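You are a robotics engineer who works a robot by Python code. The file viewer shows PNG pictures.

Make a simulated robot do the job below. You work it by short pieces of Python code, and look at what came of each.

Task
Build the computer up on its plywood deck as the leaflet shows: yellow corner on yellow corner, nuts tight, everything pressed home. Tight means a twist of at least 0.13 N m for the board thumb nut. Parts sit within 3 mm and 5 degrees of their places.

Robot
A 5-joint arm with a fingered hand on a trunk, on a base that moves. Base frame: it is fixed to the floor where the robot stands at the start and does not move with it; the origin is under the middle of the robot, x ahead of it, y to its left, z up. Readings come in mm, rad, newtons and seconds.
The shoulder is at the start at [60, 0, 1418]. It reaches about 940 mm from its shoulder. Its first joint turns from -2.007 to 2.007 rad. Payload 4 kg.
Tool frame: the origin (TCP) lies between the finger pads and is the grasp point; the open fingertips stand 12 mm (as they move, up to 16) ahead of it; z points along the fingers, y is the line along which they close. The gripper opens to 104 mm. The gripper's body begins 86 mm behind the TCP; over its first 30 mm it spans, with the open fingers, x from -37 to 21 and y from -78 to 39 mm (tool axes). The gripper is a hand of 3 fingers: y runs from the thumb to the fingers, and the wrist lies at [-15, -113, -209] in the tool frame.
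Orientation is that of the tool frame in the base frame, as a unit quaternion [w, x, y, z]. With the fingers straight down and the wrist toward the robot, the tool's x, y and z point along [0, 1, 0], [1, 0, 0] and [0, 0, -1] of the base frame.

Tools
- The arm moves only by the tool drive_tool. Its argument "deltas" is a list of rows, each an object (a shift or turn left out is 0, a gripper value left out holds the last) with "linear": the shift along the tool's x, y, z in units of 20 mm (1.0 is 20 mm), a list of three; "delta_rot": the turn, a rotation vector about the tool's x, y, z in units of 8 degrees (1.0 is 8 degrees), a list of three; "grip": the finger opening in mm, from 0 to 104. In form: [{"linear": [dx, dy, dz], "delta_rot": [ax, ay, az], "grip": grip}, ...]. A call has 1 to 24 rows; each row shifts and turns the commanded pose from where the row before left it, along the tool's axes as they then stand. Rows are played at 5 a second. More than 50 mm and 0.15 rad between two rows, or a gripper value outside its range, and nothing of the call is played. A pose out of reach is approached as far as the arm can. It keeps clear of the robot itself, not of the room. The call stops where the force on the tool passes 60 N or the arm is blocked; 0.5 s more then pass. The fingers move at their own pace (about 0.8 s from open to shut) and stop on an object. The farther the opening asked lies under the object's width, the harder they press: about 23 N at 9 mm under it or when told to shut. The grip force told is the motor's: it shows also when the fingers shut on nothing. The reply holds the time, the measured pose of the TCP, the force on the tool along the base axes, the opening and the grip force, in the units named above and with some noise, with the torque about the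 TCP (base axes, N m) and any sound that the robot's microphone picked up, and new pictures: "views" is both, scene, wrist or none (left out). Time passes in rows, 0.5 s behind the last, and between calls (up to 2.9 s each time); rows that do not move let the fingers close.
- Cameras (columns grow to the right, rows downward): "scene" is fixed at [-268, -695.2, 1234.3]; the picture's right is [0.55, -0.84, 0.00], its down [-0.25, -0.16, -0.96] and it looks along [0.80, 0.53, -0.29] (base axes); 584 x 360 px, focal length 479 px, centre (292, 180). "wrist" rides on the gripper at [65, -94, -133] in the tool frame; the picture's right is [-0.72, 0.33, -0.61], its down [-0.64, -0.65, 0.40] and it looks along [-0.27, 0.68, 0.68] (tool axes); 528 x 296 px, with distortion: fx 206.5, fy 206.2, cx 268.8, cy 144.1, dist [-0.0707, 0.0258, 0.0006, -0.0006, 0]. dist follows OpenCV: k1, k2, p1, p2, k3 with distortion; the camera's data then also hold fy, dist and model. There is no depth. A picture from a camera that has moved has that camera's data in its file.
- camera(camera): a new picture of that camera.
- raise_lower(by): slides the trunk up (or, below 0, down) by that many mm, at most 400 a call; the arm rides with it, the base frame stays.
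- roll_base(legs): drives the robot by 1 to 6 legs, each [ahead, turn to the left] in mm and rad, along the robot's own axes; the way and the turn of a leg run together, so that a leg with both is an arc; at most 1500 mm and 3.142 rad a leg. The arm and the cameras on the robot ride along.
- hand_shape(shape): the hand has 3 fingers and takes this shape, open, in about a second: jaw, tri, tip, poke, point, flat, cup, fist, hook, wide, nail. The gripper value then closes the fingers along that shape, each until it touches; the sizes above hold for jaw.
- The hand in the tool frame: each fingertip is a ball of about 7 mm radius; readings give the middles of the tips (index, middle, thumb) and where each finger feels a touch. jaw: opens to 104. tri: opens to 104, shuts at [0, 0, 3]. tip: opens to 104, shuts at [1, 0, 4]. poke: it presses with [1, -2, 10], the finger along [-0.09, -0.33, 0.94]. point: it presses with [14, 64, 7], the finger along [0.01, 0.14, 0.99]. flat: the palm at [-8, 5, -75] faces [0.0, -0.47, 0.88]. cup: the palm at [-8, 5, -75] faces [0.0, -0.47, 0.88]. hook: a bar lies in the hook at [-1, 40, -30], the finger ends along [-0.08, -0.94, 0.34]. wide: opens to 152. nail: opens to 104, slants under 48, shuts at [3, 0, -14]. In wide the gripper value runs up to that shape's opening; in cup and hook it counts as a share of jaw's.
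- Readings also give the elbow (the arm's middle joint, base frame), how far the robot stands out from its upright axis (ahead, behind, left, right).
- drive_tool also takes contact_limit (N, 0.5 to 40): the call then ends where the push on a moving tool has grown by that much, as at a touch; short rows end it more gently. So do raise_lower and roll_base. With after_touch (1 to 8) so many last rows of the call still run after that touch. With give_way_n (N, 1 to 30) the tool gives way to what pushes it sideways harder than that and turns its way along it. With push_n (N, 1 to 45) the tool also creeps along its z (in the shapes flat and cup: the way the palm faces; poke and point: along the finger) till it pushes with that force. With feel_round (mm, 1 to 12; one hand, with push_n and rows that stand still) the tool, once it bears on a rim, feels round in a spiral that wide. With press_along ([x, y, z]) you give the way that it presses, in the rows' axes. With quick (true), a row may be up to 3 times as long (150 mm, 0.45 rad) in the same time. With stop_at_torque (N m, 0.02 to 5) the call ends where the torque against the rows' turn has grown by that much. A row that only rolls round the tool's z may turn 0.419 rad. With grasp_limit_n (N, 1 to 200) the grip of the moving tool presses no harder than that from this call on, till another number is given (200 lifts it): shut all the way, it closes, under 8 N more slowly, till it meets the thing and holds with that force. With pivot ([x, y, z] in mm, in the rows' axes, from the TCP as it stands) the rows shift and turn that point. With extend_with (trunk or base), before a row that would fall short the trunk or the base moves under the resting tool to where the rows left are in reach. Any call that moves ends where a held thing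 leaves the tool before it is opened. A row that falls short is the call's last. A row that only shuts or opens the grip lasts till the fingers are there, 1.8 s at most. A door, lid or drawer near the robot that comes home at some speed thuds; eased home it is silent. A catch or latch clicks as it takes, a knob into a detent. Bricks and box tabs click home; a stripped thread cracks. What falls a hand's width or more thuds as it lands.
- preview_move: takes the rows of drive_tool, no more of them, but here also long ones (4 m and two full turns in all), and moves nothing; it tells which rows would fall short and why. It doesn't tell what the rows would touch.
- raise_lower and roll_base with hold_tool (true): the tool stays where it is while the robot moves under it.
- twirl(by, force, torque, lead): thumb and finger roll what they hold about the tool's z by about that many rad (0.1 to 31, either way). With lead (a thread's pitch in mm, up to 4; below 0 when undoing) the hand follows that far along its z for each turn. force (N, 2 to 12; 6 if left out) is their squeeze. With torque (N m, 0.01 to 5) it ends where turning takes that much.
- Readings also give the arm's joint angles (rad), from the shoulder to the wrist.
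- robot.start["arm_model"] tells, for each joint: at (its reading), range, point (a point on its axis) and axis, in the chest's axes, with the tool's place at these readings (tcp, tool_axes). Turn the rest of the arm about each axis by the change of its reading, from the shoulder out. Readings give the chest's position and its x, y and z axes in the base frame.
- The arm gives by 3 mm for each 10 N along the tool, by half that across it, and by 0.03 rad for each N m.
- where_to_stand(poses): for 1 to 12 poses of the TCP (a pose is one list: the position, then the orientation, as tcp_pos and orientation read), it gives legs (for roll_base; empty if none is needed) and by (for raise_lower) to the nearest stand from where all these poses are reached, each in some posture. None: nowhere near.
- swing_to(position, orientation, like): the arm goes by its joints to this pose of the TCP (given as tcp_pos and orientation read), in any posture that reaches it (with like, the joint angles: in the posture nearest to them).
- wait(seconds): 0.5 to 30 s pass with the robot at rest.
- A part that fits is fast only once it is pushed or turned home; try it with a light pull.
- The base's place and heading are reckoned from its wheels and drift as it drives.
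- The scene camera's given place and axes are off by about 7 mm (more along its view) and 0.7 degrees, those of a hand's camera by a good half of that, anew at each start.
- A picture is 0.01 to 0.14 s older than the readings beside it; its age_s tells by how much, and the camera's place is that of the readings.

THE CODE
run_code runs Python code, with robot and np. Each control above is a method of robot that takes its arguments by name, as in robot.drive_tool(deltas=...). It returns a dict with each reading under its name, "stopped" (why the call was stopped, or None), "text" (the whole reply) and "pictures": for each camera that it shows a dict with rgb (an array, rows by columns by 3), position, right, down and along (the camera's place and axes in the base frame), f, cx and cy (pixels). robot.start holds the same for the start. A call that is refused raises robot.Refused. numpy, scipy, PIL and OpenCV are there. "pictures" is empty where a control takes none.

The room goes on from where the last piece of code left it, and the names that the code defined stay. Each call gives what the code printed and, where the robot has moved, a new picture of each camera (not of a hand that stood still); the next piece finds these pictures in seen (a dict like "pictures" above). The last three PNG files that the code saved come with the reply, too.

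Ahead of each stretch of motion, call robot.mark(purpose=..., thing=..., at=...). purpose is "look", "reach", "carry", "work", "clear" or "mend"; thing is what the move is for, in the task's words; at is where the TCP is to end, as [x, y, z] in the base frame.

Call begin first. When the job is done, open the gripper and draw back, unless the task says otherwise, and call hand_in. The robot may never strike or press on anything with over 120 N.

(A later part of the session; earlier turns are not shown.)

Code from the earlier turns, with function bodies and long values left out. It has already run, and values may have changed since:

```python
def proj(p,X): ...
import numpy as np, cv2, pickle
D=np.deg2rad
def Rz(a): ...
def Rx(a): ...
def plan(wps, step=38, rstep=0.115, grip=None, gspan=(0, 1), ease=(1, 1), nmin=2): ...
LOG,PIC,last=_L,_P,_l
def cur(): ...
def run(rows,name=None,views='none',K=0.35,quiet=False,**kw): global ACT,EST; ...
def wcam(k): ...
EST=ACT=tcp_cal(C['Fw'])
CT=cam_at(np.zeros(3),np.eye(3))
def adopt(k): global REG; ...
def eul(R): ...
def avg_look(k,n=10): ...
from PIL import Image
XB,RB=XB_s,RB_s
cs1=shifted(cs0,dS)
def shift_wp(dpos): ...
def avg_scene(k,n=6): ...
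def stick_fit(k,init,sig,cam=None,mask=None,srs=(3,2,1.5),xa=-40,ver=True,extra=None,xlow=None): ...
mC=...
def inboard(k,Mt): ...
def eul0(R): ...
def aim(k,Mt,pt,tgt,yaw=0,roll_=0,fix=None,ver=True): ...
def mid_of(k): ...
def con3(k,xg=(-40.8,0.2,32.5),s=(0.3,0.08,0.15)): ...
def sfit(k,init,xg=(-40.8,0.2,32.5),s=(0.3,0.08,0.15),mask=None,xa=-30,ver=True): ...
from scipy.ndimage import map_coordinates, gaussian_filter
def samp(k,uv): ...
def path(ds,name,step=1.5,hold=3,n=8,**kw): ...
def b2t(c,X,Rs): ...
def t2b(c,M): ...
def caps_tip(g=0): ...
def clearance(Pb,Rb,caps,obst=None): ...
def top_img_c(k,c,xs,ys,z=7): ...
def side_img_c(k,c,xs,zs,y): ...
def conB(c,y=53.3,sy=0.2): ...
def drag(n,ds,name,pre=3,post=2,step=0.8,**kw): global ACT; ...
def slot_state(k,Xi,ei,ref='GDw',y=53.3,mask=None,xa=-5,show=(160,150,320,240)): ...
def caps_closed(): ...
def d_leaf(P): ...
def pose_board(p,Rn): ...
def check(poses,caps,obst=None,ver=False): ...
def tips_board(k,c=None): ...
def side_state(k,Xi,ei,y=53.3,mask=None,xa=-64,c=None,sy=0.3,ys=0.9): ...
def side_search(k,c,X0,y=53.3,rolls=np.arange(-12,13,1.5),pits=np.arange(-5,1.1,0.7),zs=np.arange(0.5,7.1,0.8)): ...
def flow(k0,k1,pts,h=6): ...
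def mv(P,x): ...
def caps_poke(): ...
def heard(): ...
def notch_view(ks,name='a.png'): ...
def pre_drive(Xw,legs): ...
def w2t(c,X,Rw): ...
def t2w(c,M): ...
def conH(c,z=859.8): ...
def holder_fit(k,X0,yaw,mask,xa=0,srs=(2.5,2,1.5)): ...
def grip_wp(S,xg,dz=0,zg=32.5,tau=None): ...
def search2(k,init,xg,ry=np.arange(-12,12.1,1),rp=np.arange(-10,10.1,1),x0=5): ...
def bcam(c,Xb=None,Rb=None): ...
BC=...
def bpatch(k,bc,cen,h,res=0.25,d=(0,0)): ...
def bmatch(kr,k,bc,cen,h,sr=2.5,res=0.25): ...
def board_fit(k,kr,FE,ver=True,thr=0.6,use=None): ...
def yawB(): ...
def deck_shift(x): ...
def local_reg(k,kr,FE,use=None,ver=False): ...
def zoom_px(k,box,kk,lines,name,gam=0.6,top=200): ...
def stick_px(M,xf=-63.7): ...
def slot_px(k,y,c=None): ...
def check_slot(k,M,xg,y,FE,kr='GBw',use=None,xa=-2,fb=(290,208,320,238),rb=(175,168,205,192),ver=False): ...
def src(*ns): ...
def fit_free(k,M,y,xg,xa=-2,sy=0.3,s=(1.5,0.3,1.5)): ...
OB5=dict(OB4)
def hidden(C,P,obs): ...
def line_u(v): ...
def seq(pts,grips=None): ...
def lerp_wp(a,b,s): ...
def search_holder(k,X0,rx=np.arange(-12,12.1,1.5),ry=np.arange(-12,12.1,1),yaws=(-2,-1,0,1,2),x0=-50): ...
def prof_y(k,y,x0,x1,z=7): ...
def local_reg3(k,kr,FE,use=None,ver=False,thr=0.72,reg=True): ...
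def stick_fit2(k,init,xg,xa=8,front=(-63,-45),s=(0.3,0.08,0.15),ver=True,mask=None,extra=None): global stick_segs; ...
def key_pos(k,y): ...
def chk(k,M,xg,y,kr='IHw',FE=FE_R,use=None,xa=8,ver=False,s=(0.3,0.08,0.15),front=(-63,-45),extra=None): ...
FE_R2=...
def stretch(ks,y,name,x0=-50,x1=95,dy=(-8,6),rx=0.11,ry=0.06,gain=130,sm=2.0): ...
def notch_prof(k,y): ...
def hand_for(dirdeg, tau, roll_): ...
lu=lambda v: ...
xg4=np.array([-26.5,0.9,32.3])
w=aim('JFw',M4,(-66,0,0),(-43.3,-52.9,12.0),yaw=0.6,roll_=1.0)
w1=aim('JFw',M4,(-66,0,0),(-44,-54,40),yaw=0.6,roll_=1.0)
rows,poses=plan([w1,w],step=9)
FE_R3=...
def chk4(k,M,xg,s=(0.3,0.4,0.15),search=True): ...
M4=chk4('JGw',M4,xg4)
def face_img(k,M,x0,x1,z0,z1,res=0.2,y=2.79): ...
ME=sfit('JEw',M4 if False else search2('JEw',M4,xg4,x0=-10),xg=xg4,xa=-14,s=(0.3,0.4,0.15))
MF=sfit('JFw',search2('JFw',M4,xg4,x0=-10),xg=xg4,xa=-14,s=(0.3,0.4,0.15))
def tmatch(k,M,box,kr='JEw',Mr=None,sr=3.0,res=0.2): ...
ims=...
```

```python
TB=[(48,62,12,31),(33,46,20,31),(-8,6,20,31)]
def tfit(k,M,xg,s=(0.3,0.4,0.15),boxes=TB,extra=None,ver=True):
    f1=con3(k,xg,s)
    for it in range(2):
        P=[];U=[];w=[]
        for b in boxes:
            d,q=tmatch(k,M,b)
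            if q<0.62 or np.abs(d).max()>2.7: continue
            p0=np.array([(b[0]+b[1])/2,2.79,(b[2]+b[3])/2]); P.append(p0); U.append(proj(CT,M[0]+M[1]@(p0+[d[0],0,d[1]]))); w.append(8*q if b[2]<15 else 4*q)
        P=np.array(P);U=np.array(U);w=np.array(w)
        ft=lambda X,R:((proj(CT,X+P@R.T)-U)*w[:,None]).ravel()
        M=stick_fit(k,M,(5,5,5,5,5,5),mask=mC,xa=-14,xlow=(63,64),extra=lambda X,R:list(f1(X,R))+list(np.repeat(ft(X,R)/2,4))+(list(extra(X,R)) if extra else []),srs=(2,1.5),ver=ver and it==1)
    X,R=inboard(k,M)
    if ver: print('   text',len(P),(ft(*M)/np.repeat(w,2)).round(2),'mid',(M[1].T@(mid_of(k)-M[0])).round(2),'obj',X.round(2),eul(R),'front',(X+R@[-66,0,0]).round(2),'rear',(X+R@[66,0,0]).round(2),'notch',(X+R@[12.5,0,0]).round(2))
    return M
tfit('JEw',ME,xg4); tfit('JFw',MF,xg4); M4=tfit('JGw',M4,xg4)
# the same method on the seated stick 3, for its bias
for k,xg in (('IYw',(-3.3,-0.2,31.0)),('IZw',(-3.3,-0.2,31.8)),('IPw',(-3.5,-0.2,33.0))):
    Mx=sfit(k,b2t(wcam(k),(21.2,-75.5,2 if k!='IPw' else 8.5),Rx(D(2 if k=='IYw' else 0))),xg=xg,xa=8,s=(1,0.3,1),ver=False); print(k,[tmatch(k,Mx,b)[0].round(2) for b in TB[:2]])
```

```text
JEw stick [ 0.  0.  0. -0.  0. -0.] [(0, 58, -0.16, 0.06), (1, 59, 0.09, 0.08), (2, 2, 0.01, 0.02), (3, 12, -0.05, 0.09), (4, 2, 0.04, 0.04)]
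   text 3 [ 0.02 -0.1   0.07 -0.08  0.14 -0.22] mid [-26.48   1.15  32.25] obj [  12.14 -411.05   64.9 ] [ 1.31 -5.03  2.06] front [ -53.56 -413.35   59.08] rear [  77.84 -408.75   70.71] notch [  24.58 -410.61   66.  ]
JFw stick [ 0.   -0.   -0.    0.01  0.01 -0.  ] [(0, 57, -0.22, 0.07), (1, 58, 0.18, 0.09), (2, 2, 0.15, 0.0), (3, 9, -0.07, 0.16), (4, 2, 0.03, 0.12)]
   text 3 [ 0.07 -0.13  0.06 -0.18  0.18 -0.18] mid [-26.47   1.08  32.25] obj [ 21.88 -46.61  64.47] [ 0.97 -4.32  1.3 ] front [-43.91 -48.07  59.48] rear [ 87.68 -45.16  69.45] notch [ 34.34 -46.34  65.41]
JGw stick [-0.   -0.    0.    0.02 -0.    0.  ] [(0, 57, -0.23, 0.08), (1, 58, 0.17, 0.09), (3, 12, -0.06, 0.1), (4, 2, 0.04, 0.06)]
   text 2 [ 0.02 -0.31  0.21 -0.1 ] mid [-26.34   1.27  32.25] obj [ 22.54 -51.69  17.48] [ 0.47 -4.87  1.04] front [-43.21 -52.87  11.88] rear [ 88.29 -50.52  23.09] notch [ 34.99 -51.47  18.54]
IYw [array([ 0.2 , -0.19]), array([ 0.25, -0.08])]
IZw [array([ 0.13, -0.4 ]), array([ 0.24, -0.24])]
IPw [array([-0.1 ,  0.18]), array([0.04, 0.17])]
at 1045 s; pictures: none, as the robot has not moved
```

```python
robot.mark(purpose='work',thing='memory stick',at=[float(x) for x in shift_wp((1,0,-16))[0]])
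path([(0,-0.6,-1.5),(0,0,-4.4)],'JH',step=1.2,hold=3,contact_limit=3)
def chk4(k,M,xg,s=(0.3,0.4,0.15),search=True,extra=None):
    local_reg3(k,'JFw',FE_R3)
    if search: M=search2(k,M,xg,ry=np.arange(-5,5.1,0.75),rp=np.arange(-6,6.1,0.75),x0=-10)
    M=sfit(k,M,xg=xg,xa=-14,s=s,ver=False); M=tfit(k,M,xg,s=s,extra=extra)
    im=zoom_px(k,(155,135,315,235),8,stick_px(M,-65.6)+slot_px(k,-53.15),None,top=230)
    Image.fromarray(im[:,1280:]).save('a.png')
    return M
Mp=M4; M4=chk4('JHw',M4,xg4); print('in pinch',eul0(Mp[1].T@M4[1]).round(2))
```

```text
t 1047.2 az,th,ph [-58.7  41.4  49.8] F [ 0.6  0.2 -0.5] M [-0.004  0.009  0.   ] gap 1.0 gf 8.1 
   | mean force: [-0.03, 0.15, -0.52]
   | touch: [[0.9, 2.6, 4.3], -, [1.3, -3.8, 2.4]]
   | stops so far: 3
   rows 9 est [435.3  92.6 938.5] meas-cmd [-0.5  0.7  0.4] [-0.08  0.12  0.1 ] tips [[0.9, 6.6, 4.1], [-8.5, -3.6, -58.9], [0.0, -8.6, 3.0]]
   mean F board [-0.09  0.12 -0.52]
  cam shift [ 0.33 -0.28 -0.19 -1.07] {'ax': 0.02, 'ay': 0.12, 'bx': -0.08, 'by': -0.03, 'cx': 0.03, 'cy': 0.02, 'dx': -0.06, 'dy': 0.02, 'n1x': 0.17, 'n1y': -0.0, 'n2x': 0.02, 'n2y': 0.01, 'sndx': -0.05, 'sndy': -0.19}
search [164.6  -0.5   0. ]
JHw stick [ 0.01 -0.01 -0.    0.02  0.01 -0.  ] [(0, 57, -0.21, 0.04), (1, 58, 0.17, 0.09), (3, 12, -0.0, 0.13), (4, 3, -0.19, 0.02)]
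   text 2 [ 0.03 -0.28  0.21 -0.02] mid [-26.29   1.31  32.26] obj [ 21.83 -52.78  12.5 ] [ 0.13 -5.03  1.02] front [-43.91 -53.95   6.71] rear [ 87.57 -51.62  18.29] notch [ 34.28 -52.56  13.6 ]
in pinch [-0.26 -0.12  0.06]
at 1047 s; pictures: scene, wrist, a.png
```

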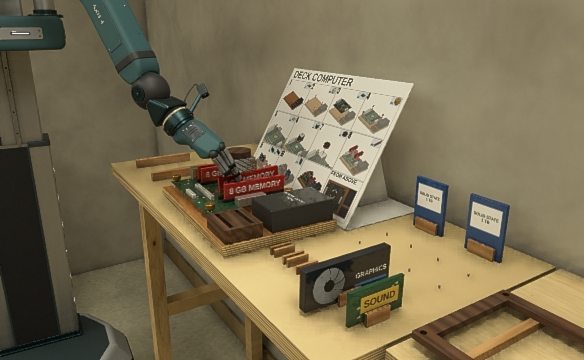

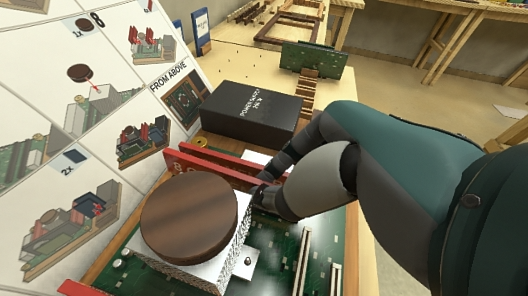

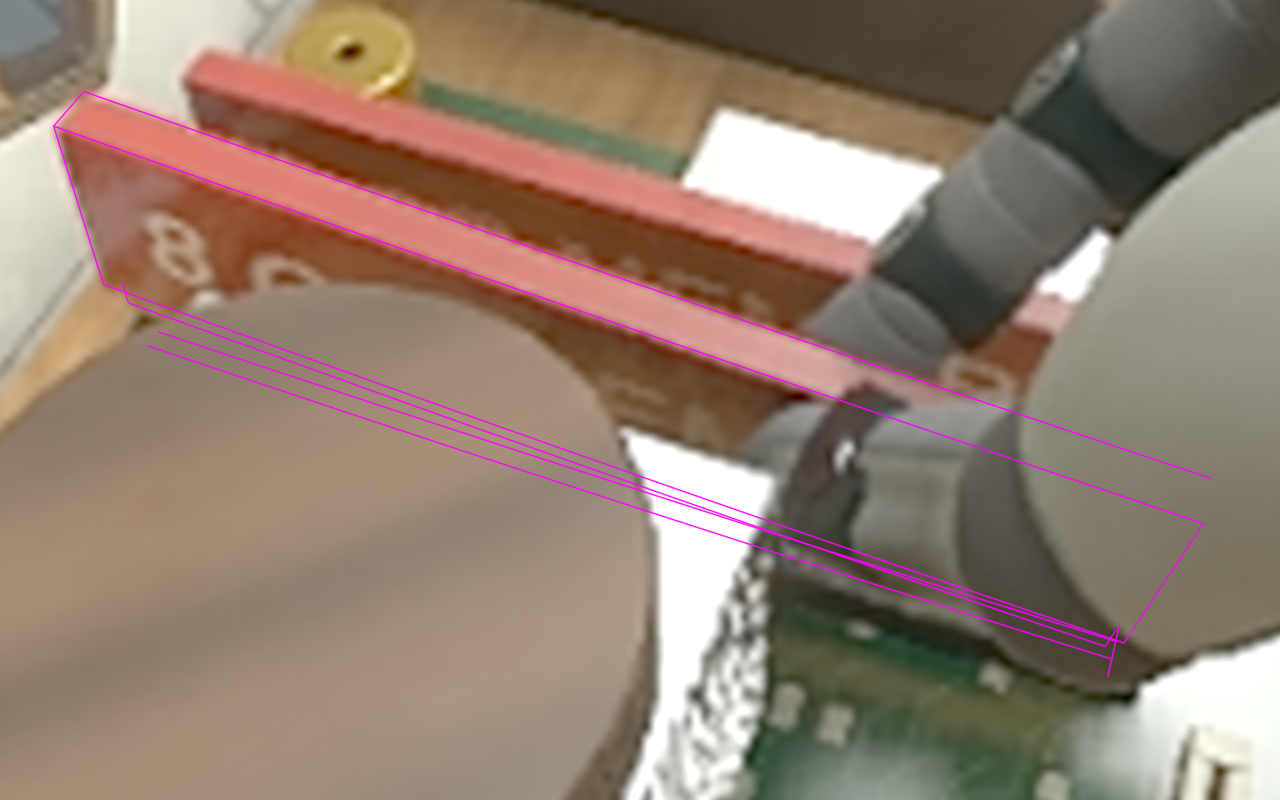

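```python
path([(0,0.15,-2.6)],'JI',step=0.9,hold=3,contact_limit=3)
Mp=M4; M4=chk4('JIw',M4,xg4); print('in pinch',eul0(Mp[1].T@M4[1]).round(2))
```

```text
t 1048.7 az,th,ph [-58.7  41.4  49.8] F [ 0.1 -0.7 -0.9] M [ 0.026 -0.011 -0.01 ] gap 1.0 gf 7.7 
   | mean force: [0.06, -0.11, -0.23]
   | touch: [[0.4, 2.9, 3.8], -, [0.7, -5.0, 3.0]]
   | stops so far: 3
   rows 6 est [435.5  92.6 935.9] meas-cmd [ 0.5 -0.6  0.1] [-0.03  0.11  0.08] tips [[0.9, 6.8, 3.2], [-8.5, -3.6, -58.9], [1.2, -8.1, 3.7]]
   mean F board [ 0.1  -0.07 -0.23]
  cam shift [ 0.28 -0.31 -0.22 -0.92] {'ax': -0.02, 'ay': 0.11, 'bx': -0.06, 'by': -0.05, 'cx': 0.06, 'cy': 0.05, 'dx': -0.03, 'dy': 0.0, 'n1x': 0.14, 'n1y': -0.04, 'n2x': -0.02, 'n2y': 0.05, 'sndx': -0.03, 'sndy': -0.14}
search [171.2   1.    3.8]
JIw stick [-0.    0.01 -0.01  0.3   0.03 -0.01] [(0, 56, -0.14, 0.07), (1, 57, 0.16, 0.29), (3, 8, 0.17, 0.21), (4, 2, -0.07, 0.08)]
   text 1 [-0.08 -0.28] mid [-26.27   0.75  32.31] obj [ 20.43 -52.37   7.82] [ 0.62 -0.54  1.56] front [-45.54 -54.16   7.19] rear [ 86.41 -50.58   8.44] notch [ 32.93 -52.03   7.94]
in pinch [0.55 4.45 0.5 ]
at 1049 s; pictures: scene, wrist, a.png
```

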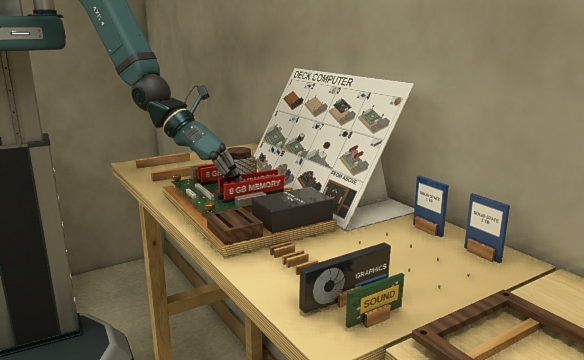

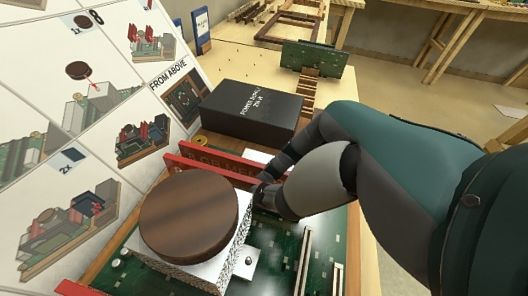

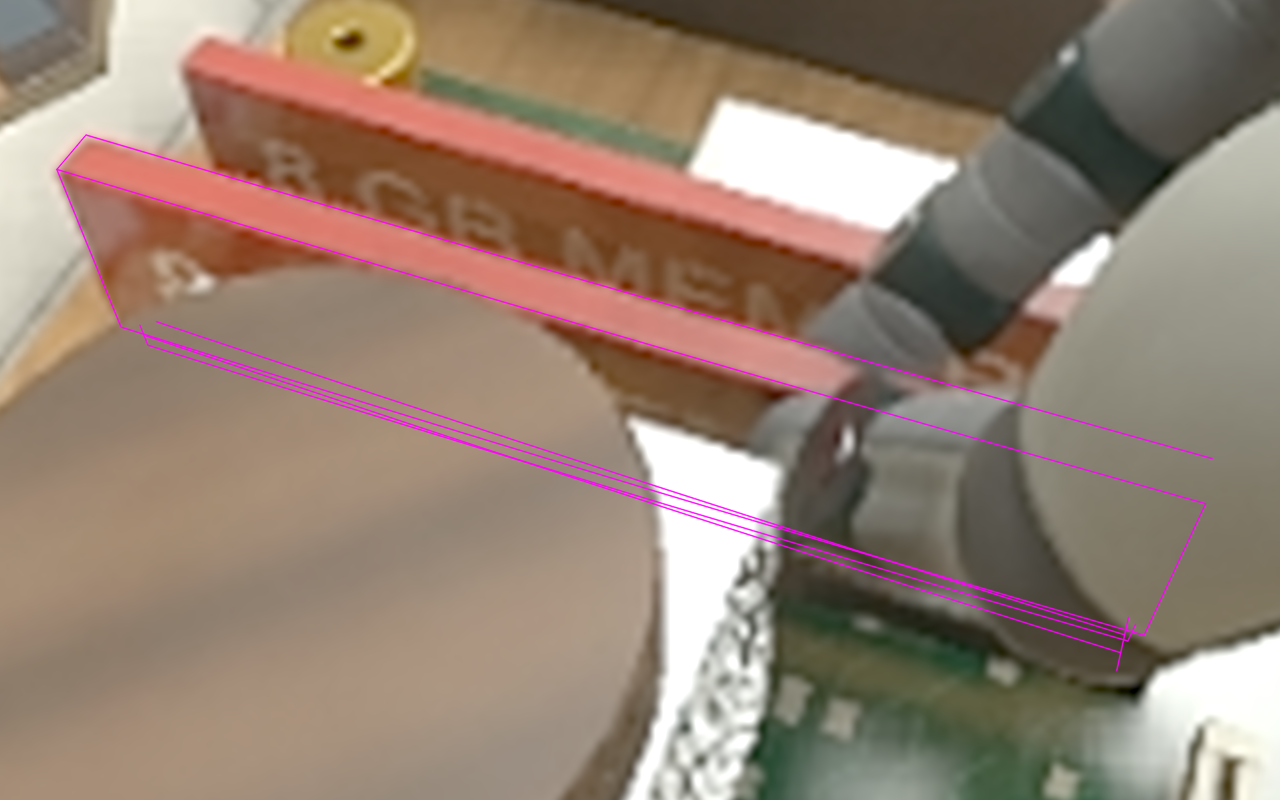

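```python
def top_obs(k,y0,z0,xr,pit=0,xs_=(5,60)):
    """image lines of the top face: returns y of near/far edge at given heights, and x of the rear end"""
    c=wcam(k); out={}
    for x in xs_:
        z=z0+(x-21)*np.tan(D(-pit)); ys=np.arange(y0-7,y0+7,0.05); xs=np.arange(x-6,x+6,0.3); gx,gy=np.meshgrid(xs,ys)
        P=XB+np.stack([gx,gy,z+(gx-x)*np.tan(D(-pit))],-1)@RB.T; I=samp(k,proj(c,P.reshape(-1,3)).reshape(gx.shape+(2,))).mean(1)[:,0]
        g=np.gradient(gaussian_filter(I,4)); m=np.abs(ys-y0)<5.5; a=ys[np.argmax(np.where(m,g,-9))]; b=ys[np.argmin(np.where(m,g,9))]; out[x]=(round(a,2),round(b,2),round((a+b)/2,2))
    z=z0+(xr-21)*np.tan(D(-pit)); yc=out[xs_[-1]][2]
    xs=np.arange(xr-6,xr+6,0.05); ys=np.arange(yc-1.2,yc+1.2,0.3); gx,gy=np.meshgrid(xs,ys)
    P=XB+np.stack([gx,gy,0*gx+z],-1)@RB.T; I=samp(k,proj(c,P.reshape(-1,3)).reshape(gx.shape+(2,))).mean(0); g=np.gradient(gaussian_filter(I[:,0]-I[:,1],4))
    out['rear']=round(xs[np.argmin(g)],2); return out
for k in ('JGw','JHw','JIw'): print(k,'stick3',top_obs(k,-76.2,37.7,88,xs_=(15,45,75)))
print('IY',top_obs('IYw',-77.5,37.7,88,xs_=(35,55,75))); print('IZ',top_obs('IZw',-76,37.7,88,xs_=(35,55,75)))
for pit in (0,-0.6): print('JI',pit,top_obs('JIw',-53,44.2-66*np.tan(D(pit)),87,pit,xs_=(15,45,75)))
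print('JH',top_obs('JHw',-53,44.2+66*np.tan(D(4.7)),85,-4.7,xs_=(15,45,75)))
for k in ('JHw','JIw'):
    c=wcam(k); M=b2t(c,(21.8,-76.15,0.5),Rz(D(0.24))); print(k,'stick3 text',[(tmatch(k,M,b)[0].round(2),round(tmatch(k,M,b)[1],2)) for b in ((48,62,20,31),(20,46,20,31),(0,16,20,31))],bcam(c)['position'].round(1))
```

```text
JGw stick3 {15: (np.float64(-77.55), np.float64(-79.5), np.float64(-78.53)), 45: (np.float64(-79.55), np.float64(-73.3), np.float64(-76.43)), 75: (np.float64(-79.55), np.float64(-73.05), np.float64(-76.3)), 'rear': np.float64(88.85)}
JHw stick3 {15: (np.float64(-77.5), np.float64(-73.6), np.float64(-75.55)), 45: (np.float64(-79.5), np.float64(-73.4), np.float64(-76.45)), 75: (np.float64(-80.05), np.float64(-73.2), np.float64(-76.63)), 'rear': np.float64(88.9)}
JIw stick3 {15: (np.float64(-77.6), np.float64(-73.55), np.float64(-75.58)), 45: (np.float64(-79.5), np.float64(-73.3), np.float64(-76.4)), 75: (np.float64(-79.95), np.float64(-72.95), np.float64(-76.45)), 'rear': np.float64(88.8)}
IY {35: (np.float64(-81.5), np.float64(-75.45), np.float64(-78.48)), 55: (np.float64(-81.25), np.float64(-75.3), np.float64(-78.28)), 75: (np.float64(-81.7), np.float64(-75.15), np.float64(-78.43)), 'rear': np.float64(88.65)}
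IZ {35: (np.float64(-79.05), np.float64(-73.05), np.float64(-76.05)), 55: (np.float64(-79.1), np.float64(-72.85), np.float64(-75.98)), 75: (np.float64(-79.05), np.float64(-72.9), np.float64(-75.98)), 'rear': np.float64(88.55)}
JI 0 {15: (np.float64(-56.1), np.float64(-50.2), np.float64(-53.15)), 45: (np.float64(-55.8), np.float64(-50.2), np.float64(-53.0)), 75: (np.float64(-55.65), np.float64(-49.2), np.float64(-52.43)), 'rear': np.float64(87.35)}
JI -0.6 {15: (np.float64(-55.65), np.float64(-49.8), np.float64(-52.73)), 45: (np.float64(-55.15), np.float64(-49.55), np.float64(-52.35)), 75: (np.float64(-55.0), np.float64(-48.4), np.float64(-51.7)), 'rear': np.float64(86.3)}
JH {15: (np.float64(-56.0), np.float64(-50.05), np.float64(-53.03)), 45: (np.float64(-55.7), np.float64(-49.65), np.float64(-52.68)), 75: (np.float64(-56.3), np.float64(-49.35), np.float64(-52.83)), 'rear': np.float64(84.8)}
JHw stick3 text [(array([ 0.63, -0.31]), 0.41), (array([-0.02, -1.57]), 0.36), (array([-0.23,  0.65]), 0.43)] [-27.8  42.8 196.5]
JIw stick3 text [(array([0.6 , 0.09]), 0.84), (array([0.24, 0.23]), 0.89), (array([-0.11,  0.28]), 0.92)] [-27.1  42.5 193.7]
at 1049 s; pictures: none, as the robot has not moved
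```

```python
path([(2.1,0,0.2)],'JJ',step=0.55,hold=3,contact_limit=3)
Mp=M4; M4=chk4('JJw',M4,xg4); print('in pinch',eul0(Mp[1].T@M4[1]).round(2))
```

```text
t 1050.7 az,th,ph [-58.6  41.3  49.8] F [-1.4 -0.1  0.4] M [-0.005 -0.013  0.03 ] gap 1.0 gf 7.6 
   | mean force: [-1.07, -0.32, 0.27]
   | touch: [[0.6, 3.4, 3.0], -, [1.0, -4.6, 3.0]]
   | stops so far: 3
   rows 7 est [437.5  92.7 936.6] meas-cmd [-0.5  0.8  1.3] [-0.02 -0.02 -0.04] tips [[0.9, 6.8, 3.2], [-8.5, -3.6, -58.9], [1.2, -8.1, 3.7]]
   mean F board [-0.82 -0.75  0.27]
  cam shift [ 0.22 -0.22 -0.19 -0.76] {'ax': 0.13, 'ay': 0.08, 'bx': -0.06, 'by': -0.02, 'cx': -0.01, 'cy': 0.06, 'dx': -0.02, 'dy': 0.05, 'n1x': 0.06, 'n1y': -0.06, 'n2x': 0.06, 'n2y': -0.0, 'sndx': -0.2, 'sndy': -0.2}
search [165.1   0.2   0. ]
Traceback (most recent call last):
  File "code298", line 26, in stick_fit
    s=least_squares(f,x,loss='soft_l1'); x=s.x
  File "code298", line 24, in f
    if extra: o.append(extra(X,Rr))
                       ~~~~~^^^^^^
  File "code441", line 12, in <lambda>
    M=stick_fit(k,M,(5,5,5,5,5,5),mask=mC,xa=-14,xlow=(63,64),extra=lambda X,R:list(f1(X,R))+list(np.repeat(ft(X,R)/2,4))+(list(extra(X,R)) if extra else []),srs=(2,1.5),ver=ver and it==1)
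                                                                                                            ~~^^^^^
  File "code441", line 11, in <lambda>
    ft=lambda X,R:((proj(CT,X+P@R.T)-U)*w[:,None]).ravel()
                              ~^~~~
ValueError: matmul: Input operand 1 has a mismatch in its core dimension 0, with gufunc signature (n?,k),(k,m?)->(n?,m?) (size 3 is different from 0)
at 1051 s; pictures: scene, wrist
```

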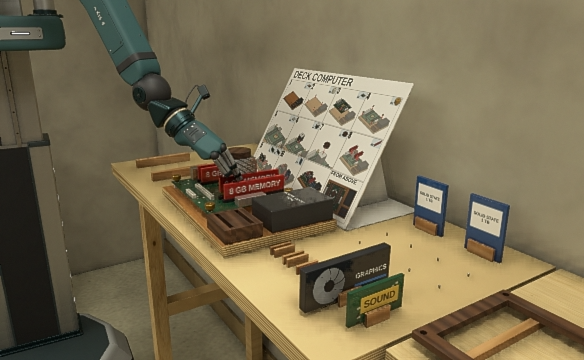

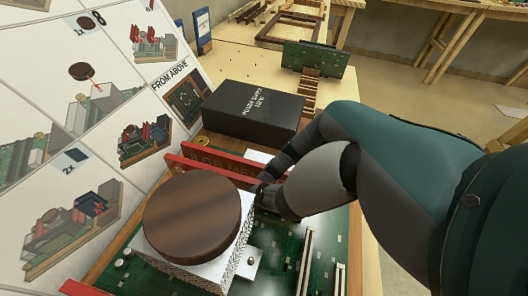

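```python
def efit(k,M,xg,roll0,s=(0.3,0.6,0.15),extra=None):
    c=wcam(k); f1=con3(k,xg,s)
    fr=lambda X,R:[(eul0(t2b(c,(X,R))[1])[0]-roll0)/1.0]
    M=stick_fit(k,M,(5,5,5,5,5,5),mask=mC,xa=-14,xlow=(63,64),extra=lambda X,R:list(f1(X,R))+fr(X,R)+(list(extra(X,R)) if extra else []),srs=(2.5,2,1.5))
    X,R=inboard(k,M); print('   mid',(M[1].T@(mid_of(k)-M[0])).round(2),'obj',X.round(2),eul(R),'front',(X+R@[-66,0,0]).round(2),'rear',(X+R@[66,0,0]).round(2),'top front/rear',(X+R@[-66,0,37.2]).round(2),(X+R@[66.3,0,37.2]).round(2))
    return M
Ms={}
for k in ('JGw','JHw','JIw','JJw'):
    Ms[k]=efit(k,search2(k,Mp,xg4,ry=np.arange(-5,5.1,0.75),rp=np.arange(-6,6.1,0.75),x0=-10),xg4,1.0)
M4=Ms['JJw']
zs=[zoom_px(k,(155,135,320,230),4,[],None,top=230)[:,:660] for k in ('JGw','JHw','JIw','JJw')]
Image.fromarray(np.vstack([np.hstack(zs[:2]),np.hstack(zs[2:])])).save('a.png')
p,R,a=cur(); Pb,Rb=pose_board(p,R); print(Pb,clearance(Pb,Rb,caps_tip(4),OB5))
```

```text
search [166.5  -0.5  -4.5]
JGw stick [-0.19 -0.41  0.1  -1.73 -0.18  0.13] [(0, 57, -0.18, 0.09), (1, 59, 0.15, 0.08), (3, 11, -0.03, 0.19), (4, 3, -0.18, 0.07)]
   mid [-26.31   1.37  32.28] obj [ 22.69 -52.56  17.65] [-1.02 -5.22  1.13] front [-43.02 -53.91  11.66] rear [ 88.41 -51.21  23.65] top front/rear [-46.41 -53.29  48.7 ] [ 85.32 -50.58  60.71]
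search [163.3  -0.5  -4.5]
JHw stick [-0.23 -0.42  0.1  -1.54 -0.19  0.14] [(0, 57, -0.18, 0.05), (1, 59, 0.17, 0.08), (3, 11, 0.04, 0.18), (4, 3, -0.34, 0.01)]
   mid [-26.27   1.38  32.29] obj [ 21.94 -53.38  12.62] [-0.9  -5.27  1.07] front [-43.77 -54.66   6.57] rear [ 87.65 -52.1   18.67] top front/rear [-47.19 -54.11  43.6 ] [ 84.52 -51.55  55.74]
search [171.1   0.2   0. ]
JIw stick [-0.11  0.12  0.04 -0.72 -0.16 -0.22] [(0, 56, -0.11, 0.06), (1, 56, 0.17, 0.27), (3, 8, 0.08, 0.22), (4, 2, -0.29, 0.07)]
   mid [-26.4    0.74  32.31] obj [ 20.67 -52.75   7.9 ] [-0.1  -0.71  1.58] front [-45.3  -54.57   7.09] rear [ 86.64 -50.93   8.72] top front/rear [-45.76 -54.51  44.29] [ 86.48 -50.86  45.92]
search [165.1   0.2   0. ]
JJw stick [-0.08  0.01 -0.12 -3.24  0.68 -0.81] [(0, 55, -0.1, 0.06), (1, 55, 0.15, 0.37), (2, 2, -0.09, 0.09), (3, 7, 0.05, 0.19), (4, 2, -0.2, 0.05)]
   mid [-26.42   0.74  32.3 ] obj [ 22.13 -53.83   8.16] [-2.62  0.04  1.04] front [-43.85 -55.03   8.24] rear [ 88.12 -52.64   8.09] top front/rear [-43.84 -53.32  45.4 ] [ 88.43 -50.93  45.25]
[ -7.243 -52.974  41.992] {'sink': (1.0, 6), 'fan': (14.3, 7), 'port': (112.6, 9), 'leaf': (143.7, 5), 'stick1': (68.9, 7), 'stick2': (90.3, 7), 'pwr': (33.4, 0), 'psu': (62.9, 3), 'stick3': (2.9, 0)}
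at 1051 s; pictures: a.png
```

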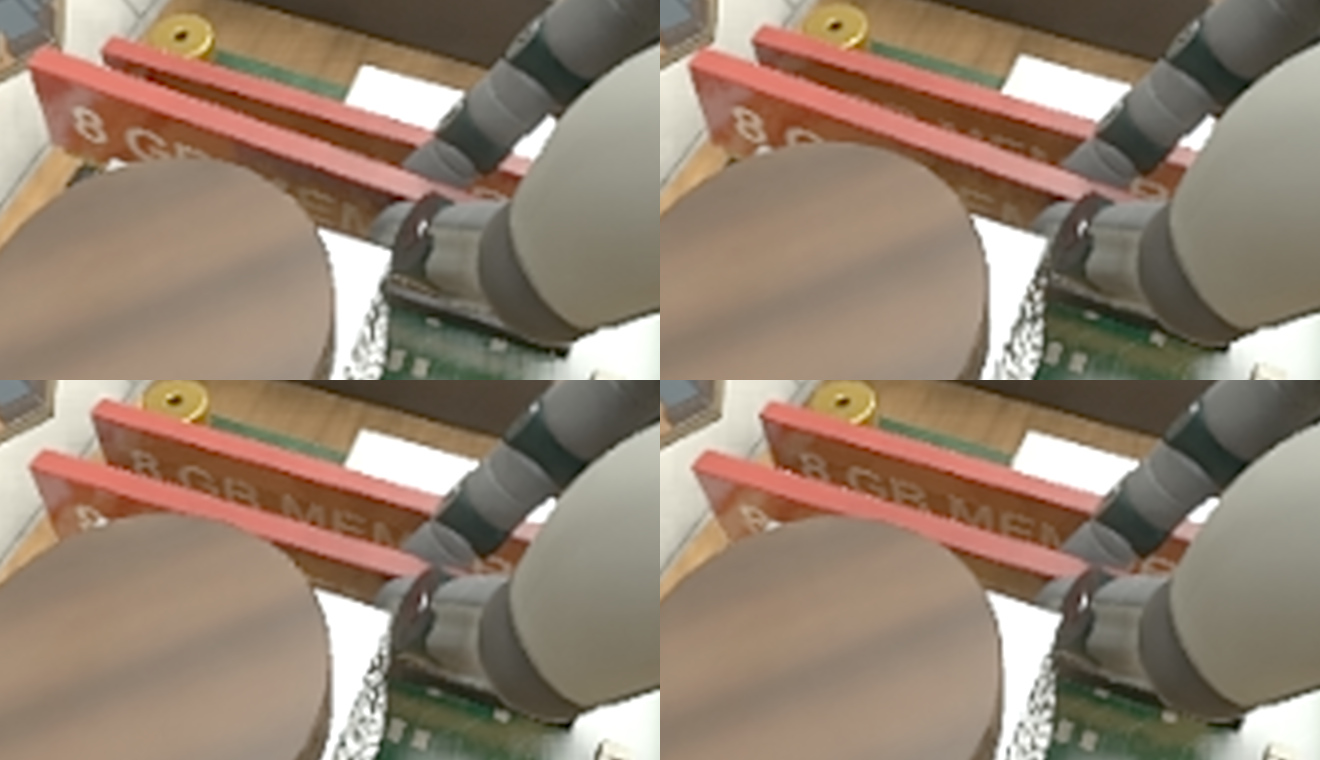

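```python
robot.mark(purpose='mend',thing='memory stick',at=[float(x) for x in shift_wp((0,0,7))[0]])
path([(0,0,7.5)],'JK',step=2.0,hold=2)
M4=chk4('JKw',Ms['JGw'],xg4); print('in pinch vs JG',eul0(Ms['JGw'][1].T@M4[1]).round(2))
Mx=efit('JKw',M4,xg4,1.0)
```

```text
t 1051.9 az,th,ph [-58.4  41.3  49.8] F [ 0.4 -0.1 -0.7] M [0.005 0.013 0.   ] gap 1.0 gf 7.3 
   | mean force: [0.15, -0.01, -0.85]
   | touch: [[1.7, 3.2, 4.1], -, [1.1, -3.7, 3.5]]
   | stops so far: 3
   rows 6 est [437.8  92.8 943.8] meas-cmd [ 1.   0.2 -0.8] [-0.05 -0.02  0.11] tips [[0.9, 6.8, 3.2], [-8.5, -3.6, -58.9], [1.2, -8.1, 3.7]]
   mean F board [ 0.14  0.06 -0.85]
  cam shift [ 0.3  -0.32 -0.23 -0.87] {'ax': 0.15, 'ay': 0.06, 'bx': -0.06, 'by': 0.08, 'cx': -0.03, 'cy': -0.05, 'dx': -0.05, 'dy': 0.04, 'n1x': 0.09, 'n1y': -0.04, 'n2x': -0.0, 'n2y': 0.01, 'sndx': -0.03, 'sndy': -0.1}
search [173.6   1.    6. ]
JKw stick [ 0.02 -0.   -0.   -0.06  0.01 -0.01] [(0, 55, -0.21, 0.05), (1, 56, 0.21, 0.13), (3, 11, 0.03, 0.19), (4, 2, -0.19, 0.06)]
   text 2 [-0.01 -0.22  0.11 -0.18] mid [-26.25   0.45  32.32] obj [ 22.8  -51.73  14.84] [-0.18  0.33  1.58] front [-43.17 -53.55  15.23] rear [ 88.78 -49.91  14.46] notch [ 35.3  -51.39  14.77]
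in pinch vs JG [0.94 5.57 0.43]
JKw stick [ 0.06  0.03  0.06 -0.63 -0.21  0.04] [(0, 55, -0.18, 0.06), (1, 56, 0.21, 0.12), (3, 12, 0.02, 0.25), (4, 2, -0.37, 0.06)]
   mid [-26.31   0.44  32.32] obj [ 22.99 -52.05  14.94] [-0.81  0.12  1.62] front [-42.98 -53.92  15.09] rear [ 88.96 -50.18  14.8 ] top front/rear [-42.92 -53.4   52.29] [ 89.33 -49.65  51.99]
at 1052 s; pictures: scene, wrist, a.png
```

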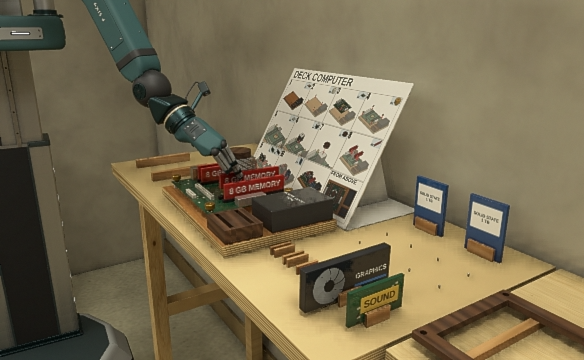

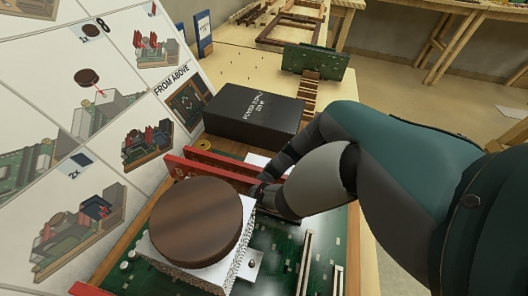

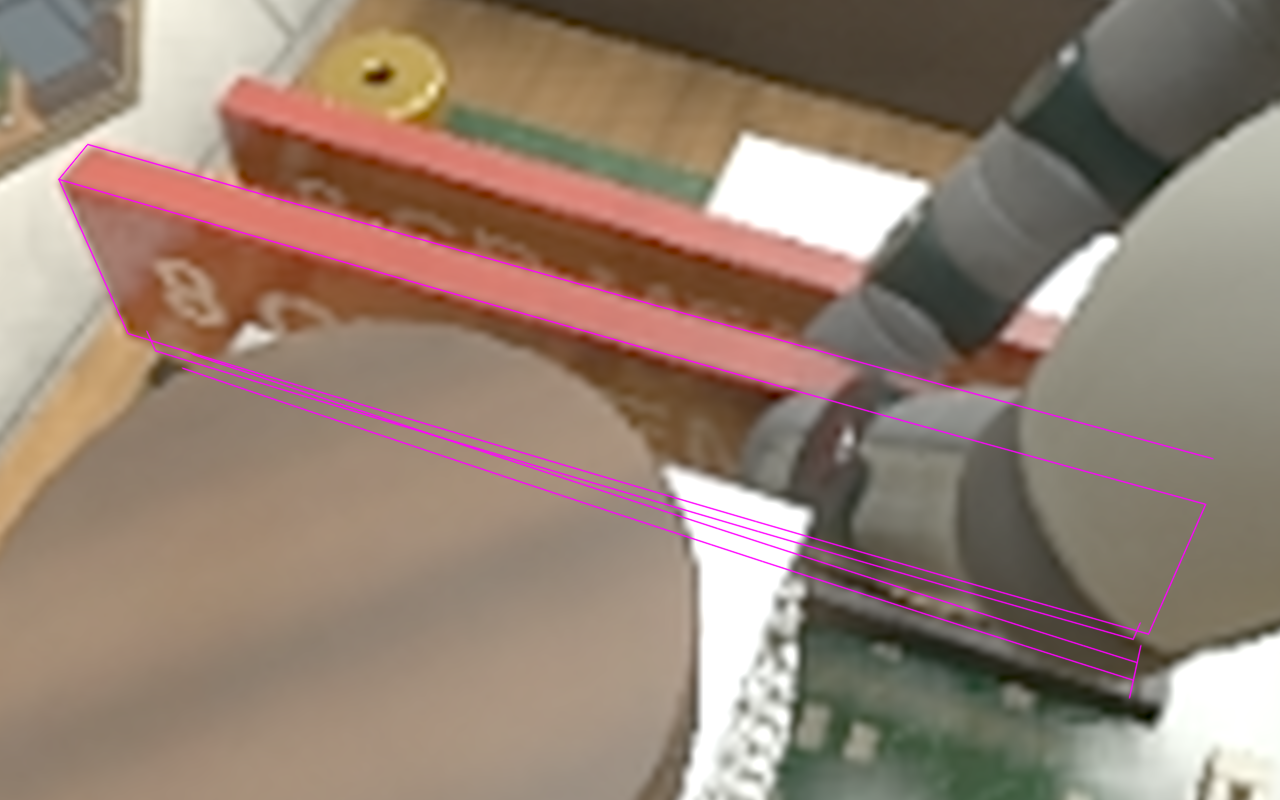

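```python
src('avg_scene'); 
S=np.mean([robot.camera(camera='scene')['pictures']['scene']['rgb'].astype(float) for i in range(30)],0)
print(type(cs1), cs1.keys() if hasattr(cs1,'keys') else None)
def scene_side(S,y,x0=-60,x1=100,z0=-5,z1=70,res=0.15):
    xs=np.arange(x0,x1,res); zs=np.arange(z1,z0,-res); gx,gz=np.meshgrid(xs,zs)
    P=XB+np.stack([gx,0*gx+y,gz],-1)@RB.T; uv=proj(cs1,P.reshape(-1,3))
    return np.stack([map_coordinates(S[...,i],[uv[:,1],uv[:,0]],order=3).reshape(gx.shape) for i in range(3)],-1)
ims=[]
for y in (-76.2+2.8,-52+2.8):
    I=np.clip(scene_side(S,y)*1.5,0,255).astype(np.uint8).copy()
    for x in range(-40,100,20):
        for z in (7,38,52): cv2.drawMarker(I,(int((x+60)/.15),int((70-z)/.15)),(0,255,255),cv2.MARKER_CROSS,7,1)
    ims.append(I)
Image.fromarray(np.vstack(ims)).save('a.png')
```

```text
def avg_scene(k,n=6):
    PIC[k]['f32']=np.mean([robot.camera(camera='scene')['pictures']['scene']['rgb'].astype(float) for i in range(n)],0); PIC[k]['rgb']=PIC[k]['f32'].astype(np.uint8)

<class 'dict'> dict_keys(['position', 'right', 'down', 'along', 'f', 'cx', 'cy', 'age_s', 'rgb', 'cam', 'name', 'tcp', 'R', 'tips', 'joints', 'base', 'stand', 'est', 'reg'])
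at 1052 s; pictures: a.png
```

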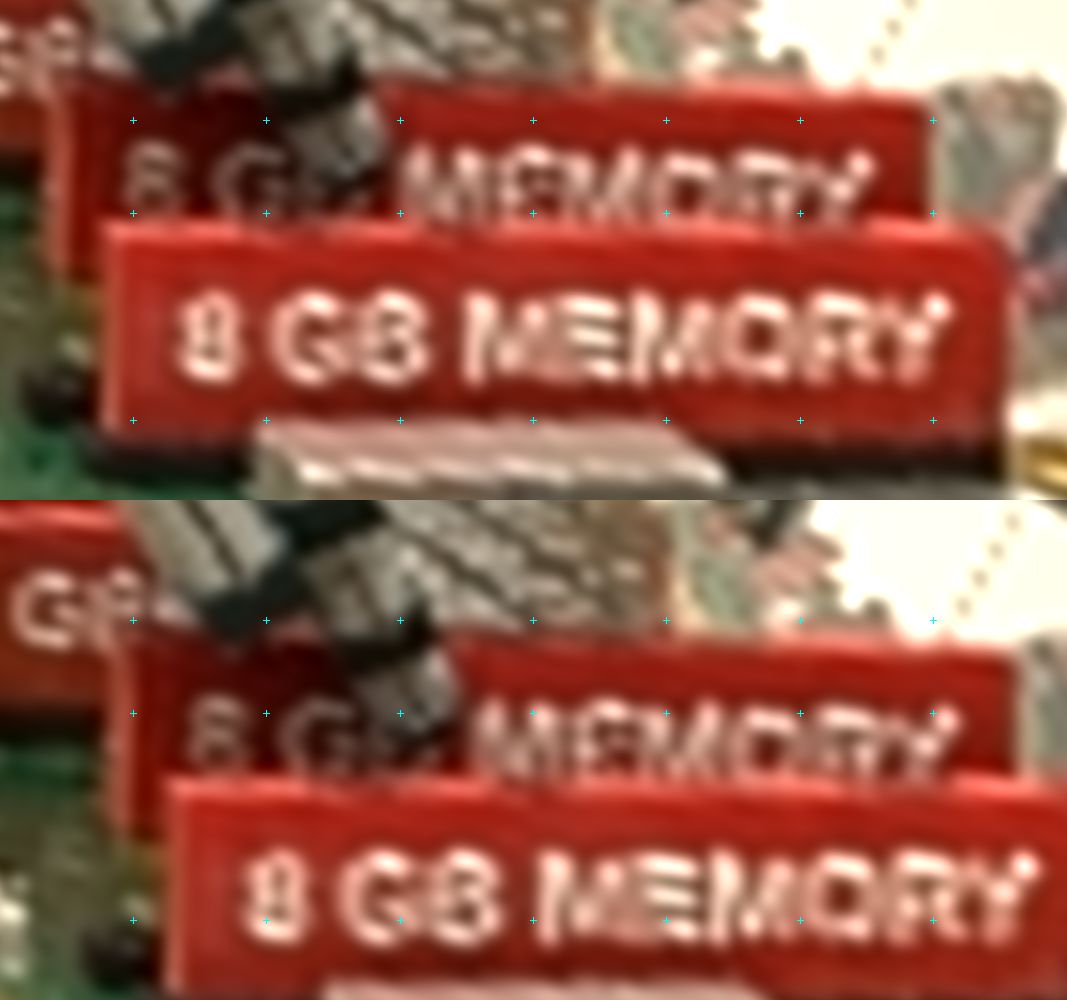

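```python
def scene_rel(S,y4,dz0,boxes=((-35,-22,20,29),(8,30,20,29),(30,55,20,29),(55,84,20,29)),res=0.2,sr=4):
    out=[]
    for x0,x1,z0,z1 in boxes:
        pre=lambda I:(I[...,1]+I[...,2]).astype(np.float32)
        A=pre(scene_side(S,-76.2-2.8,x0,x1,z0-2,z1-2,res)); B=pre(scene_side(S,y4-2.8,x0-sr,x1+sr,z0-2+dz0-sr,z1-2+dz0+sr,res))
        r=cv2.matchTemplate(B,A,cv2.TM_CCOEFF_NORMED); j,i=np.unravel_index(r.argmax(),r.shape); n=sr/res
        out.append(((x0+x1)/2,round((i-n)*res,2),round(dz0-(j-n)*res,2),round(float(r.max()),2)))
    return out
print(scene_rel(S,-52.5,14))
for k,dz in (('JGs',17),('JHs',12),('JIs',7),('JJs',7),('JKs',14)): print(k,scene_rel(PIC[k]['rgb'].astype(float),-53,dz,boxes=((-35,-22,24,31),(8,30,24,31),(30,55,24,31),(55,84,24,31)),sr=6))
```

```text
[(-28.5, np.float64(0.8), np.float64(15.4), 0.87), (19.0, np.float64(1.2), np.float64(14.2), 0.58), (42.5, np.float64(1.0), np.float64(13.2), 0.87), (69.5, np.float64(1.0), np.float64(13.2), 0.98)]
JGs [(-28.5, np.float64(-2.0), np.float64(13.6), 0.94), (19.0, np.float64(-1.4), np.float64(17.2), 0.82), (42.5, np.float64(-1.6), np.float64(17.8), 0.95), (69.5, np.float64(-1.8), np.float64(19.0), 0.8)]
JHs [(-28.5, np.float64(-2.4), np.float64(9.0), 0.93), (19.0, np.float64(-2.0), np.float64(11.4), 0.82), (42.5, np.float64(-1.8), np.float64(13.2), 0.92), (69.5, np.float64(-1.8), np.float64(13.8), 0.93)]
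JIs [(-28.5, np.float64(-2.2), np.float64(7.8), 0.81), (19.0, np.float64(-1.8), np.float64(6.8), 0.86), (42.5, np.float64(-1.4), np.float64(6.8), 0.9), (69.5, np.float64(-1.4), np.float64(7.0), 0.83)]
JJs [(-28.5, np.float64(-0.2), np.float64(9.0), 0.89), (19.0, np.float64(0.4), np.float64(8.2), 0.78), (42.5, np.float64(0.0), np.float64(7.0), 0.87), (69.5, np.float64(0.2), np.float64(6.8), 0.8)]
JKs [(-28.5, np.float64(0.6), np.float64(15.2), 0.9), (19.0, np.float64(1.2), np.float64(14.8), 0.81), (42.5, np.float64(0.8), np.float64(13.4), 0.89), (69.5, np.float64(0.8), np.float64(13.2), 0.99)]
at 1052 s; pictures: none, as the robot has not moved
```

```python
robot.mark(purpose='work',thing='memory stick',at=[float(x) for x in shift_wp((0,-1.6,-14))[0]])
w2=aim('JKw',M4,(0,0,0),(22.8,-53.35,10.2),yaw=0.75,roll_=0.3)
w1=shift_wp((0,0,0))
rows,poses=seq([lerp_wp(w1,w2,0.4),lerp_wp(w1,w2,0.8),w2,w2,w2]); check(poses,caps_tip(4),OB5)
run(rows,'JL'); avg_look('JLw',10); avg_scene('JLs',20)
local_reg3('JLw','JFw',FE_R3); Mp=M4
M4=efit('JLw',search2('JLw',Mp,xg4,ry=np.arange(-5,5.1,0.75),rp=np.arange(-6,6.1,0.75),x0=-10),xg4,0.3); print('in pinch',eul0(Mp[1].T@M4[1]).round(2))
BX=((-35,-22,24,31),(8,30,24,31),(30,55,24,31),(55,84,24,31))
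print(scene_rel(PIC['JLs']['f32'],-53.2,9,boxes=BX,sr=6))
zs=[zoom_px(k,(155,135,320,230),4,[],None,top=230)[:,:660] for k in ('JKw','JLw')]; Image.fromarray(np.hstack(zs)).save('a.png')
```

```text
aim tcp [437.3  91.3 938.8] d [-0.5 -1.5 -5. ] th,ph [41.4 50.9] obj [ 22.8 -53.4  10.2] [ 0.3  -0.32  0.75] res 0.0
clearance {'sink': (1.4, 6, 0), 'fan': (14.4, 7, 0), 'port': (114.5, 9, 2), 'leaf': (144.8, 5, 2), 'stick1': (71.0, 7, 2), 'stick2': (92.3, 7, 2), 'pwr': (33.8, 0, 2), 'psu': (62.7, 3, 2), 'stick3': (2.5, 0, 2)}
t 1053.0 az,th,ph [-58.6  41.3  51. ] F [-0.7 -0.6 -0.3] M [ 0.009  0.004 -0.02 ] gap 1.0 gf 8.4 
   | mean force: [0.08, 0.05, -0.34]
   | touch: [[0.4, 3.2, 4.3], -, [0.9, -4.3, 2.5]]
   | stops so far: 3
   rows 5 est [437.7  91.5 939.1] meas-cmd [1.1 0.5 0.6] [-0.1  -0.11  0.01] tips [[0.9, 6.8, 3.2], [-8.5, -3.6, -58.9], [1.2, -8.1, 3.7]]
  cam shift [ 0.36 -0.19 -0.21 -0.68] {'ax': 0.1, 'ay': 0.11, 'bx': -0.05, 'by': 0.04, 'cx': 0.0, 'cy': -0.07, 'dx': -0.01, 'dy': 0.06, 'n1x': 0.03, 'n1y': -0.06, 'n2x': 0.03, 'n2y': -0.01, 'sndx': -0.11, 'sndy': -0.04}
search [170.2   0.2   0.8]
JLw stick [-0.16  0.36  0.21 -1.19 -0.91 -0.22] [(0, 55, -0.15, 0.06), (1, 56, 0.16, 0.12), (3, 10, 0.06, 0.23), (4, 2, -0.4, 0.06)]
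   mid [-26.36   0.51  32.31] obj [ 23.33 -54.39  11.2 ] [-0.99 -0.6   0.73] front [-42.66 -55.25  10.51] rear [ 89.32 -53.54  11.89] top front/rear [-43.06 -54.61  47.7 ] [ 89.22 -52.9   49.08]
in pinch [-1.19 -0.16  0.04]
[(-28.5, np.float64(1.4), np.float64(11.0), 0.89), (19.0, np.float64(2.0), np.float64(10.4), 0.9), (42.5, np.float64(2.0), np.float64(9.6), 0.78), (69.5, np.float64(2.0), np.float64(9.0), 0.85)]
at 1053 s; pictures: scene, wrist, a.png
```

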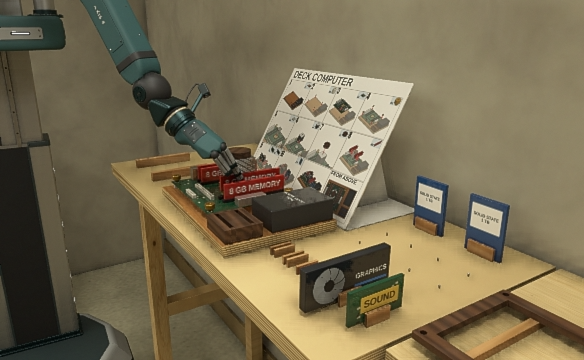

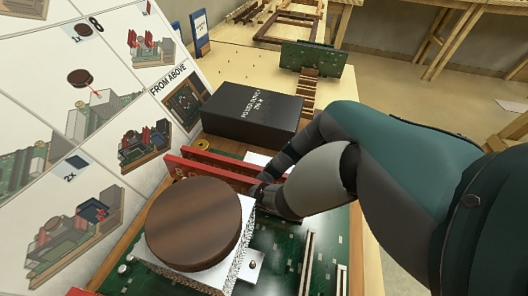

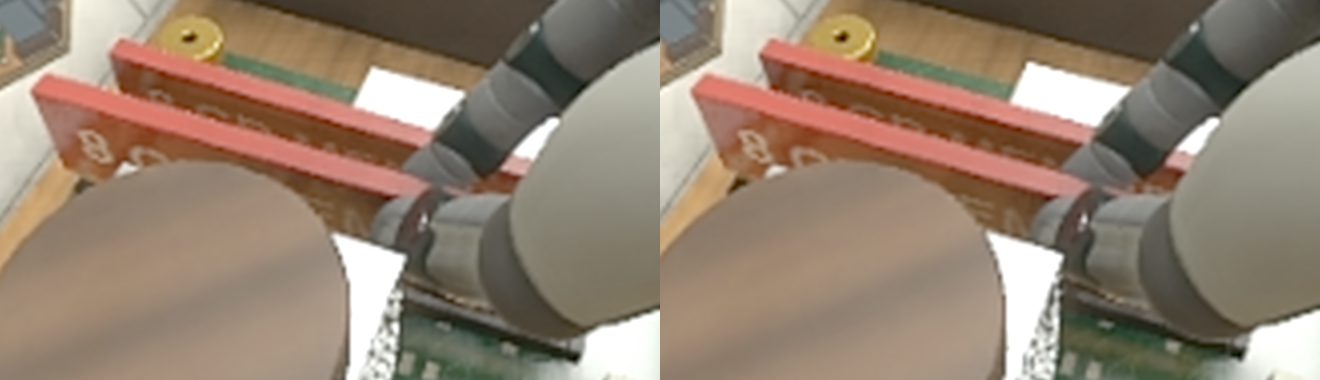

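```python
Mx=tfit('JLw',Mp,xg4)
path([(-0.8,0.35,-1.2),(0,0,-4.3)],'JM',step=0.9,hold=3,contact_limit=2.5); avg_scene('JMs',20)
local_reg3('JMw','JFw',FE_R3)
M4=efit('JMw',search2('JMw',Mp,xg4,ry=np.arange(-5,5.1,0.75),rp=np.arange(-6,6.1,0.75),x0=-10),xg4,0.3); print('in pinch',eul0(Mp[1].T@M4[1]).round(2))
print(scene_rel(PIC['JMs']['f32'],-53.2,5,boxes=BX,sr=6))
zs=[zoom_px(k,(155,135,320,230),4,[],None,top=230)[:,:660] for k in ('JLw','JMw')]; Image.fromarray(np.hstack(zs)).save('a.png')
Image.fromarray(np.vstack([np.clip(scene_side(PIC[k]['f32'],-56)*1.5,0,255).astype(np.uint8) for k in ('JLs','JMs')])).save('b.png')
```

```text
JLw stick [ 0.02 -0.    0.   -0.04 -0.01  0.01] [(0, 55, -0.15, 0.06), (1, 56, 0.16, 0.13), (3, 10, 0.07, 0.23), (4, 2, -0.42, 0.06)]
   text 1 [ 0.03 -0.5 ] mid [-26.27   0.57  32.32] obj [ 23.3  -54.62  11.23] [-1.35 -0.7   0.82] front [-42.69 -55.57  10.44] rear [ 89.28 -53.66  12.02] notch [ 35.79 -54.44  11.38]
t 1055.1 az,th,ph [-58.6  41.3  51. ] F [-1.1 -0.2  1.4] M [-0.029 -0.034  0.   ] gap 1.0 gf 8.1 STOP
   | touch: [[1.2, 2.9, 3.6], -, [0.6, -4.2, 2.5]]
   | stops so far: 3
   | stopped in row 8: the force on the tool changed by as much as was asked; the commanded pose now lies on the row's line, as far along as the tool got
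   rows 10 est [436.7  91.9 935.5] meas-cmd [-0.2  0.1  1.9] [-0.15 -0.01  0.08] tips [[0.9, 6.8, 3.2], [-8.5, -3.6, -58.9], [1.2, -8.1, 3.7]]
  cam shift [ 0.3  -0.27 -0.21 -0.77] {'ax': 0.03, 'ay': -0.03, 'bx': -0.06, 'by': 0.03, 'cx': 0.04, 'cy': 0.12, 'dx': -0.07, 'dy': 0.0, 'n1x': 0.08, 'n1y': -0.01, 'n2x': 0.09, 'n2y': 0.01, 'sndx': -0.13, 'sndy': -0.12}
search [170.8   3.2  -0.8]
JMw stick [-0.12 -0.01 -0.04 -1.16  0.24 -0.55] [(0, 56, -0.11, 0.06), (1, 49, 0.25, 0.36), (3, 9, 0.09, 0.19), (4, 3, -0.17, 0.03)]
   mid [-26.39   0.8   32.3 ] obj [ 22.36 -52.72   7.35] [-0.99 -0.98  3.37] front [-43.51 -56.61   6.25] rear [ 88.24 -48.83   8.45] top front/rear [-44.17 -55.99  43.44] [ 87.88 -48.19  45.64]
in pinch [-1.16 -0.52  2.7 ]
[(-28.5, np.float64(-0.2), np.float64(5.2), 0.55), (19.0, np.float64(-0.4), np.float64(7.0), 0.83), (42.5, np.float64(-0.6), np.float64(7.0), 0.87), (69.5, np.float64(-1.4), np.float64(7.2), 0.82)]
at 1055 s; pictures: scene, wrist, a.png, b.png
```

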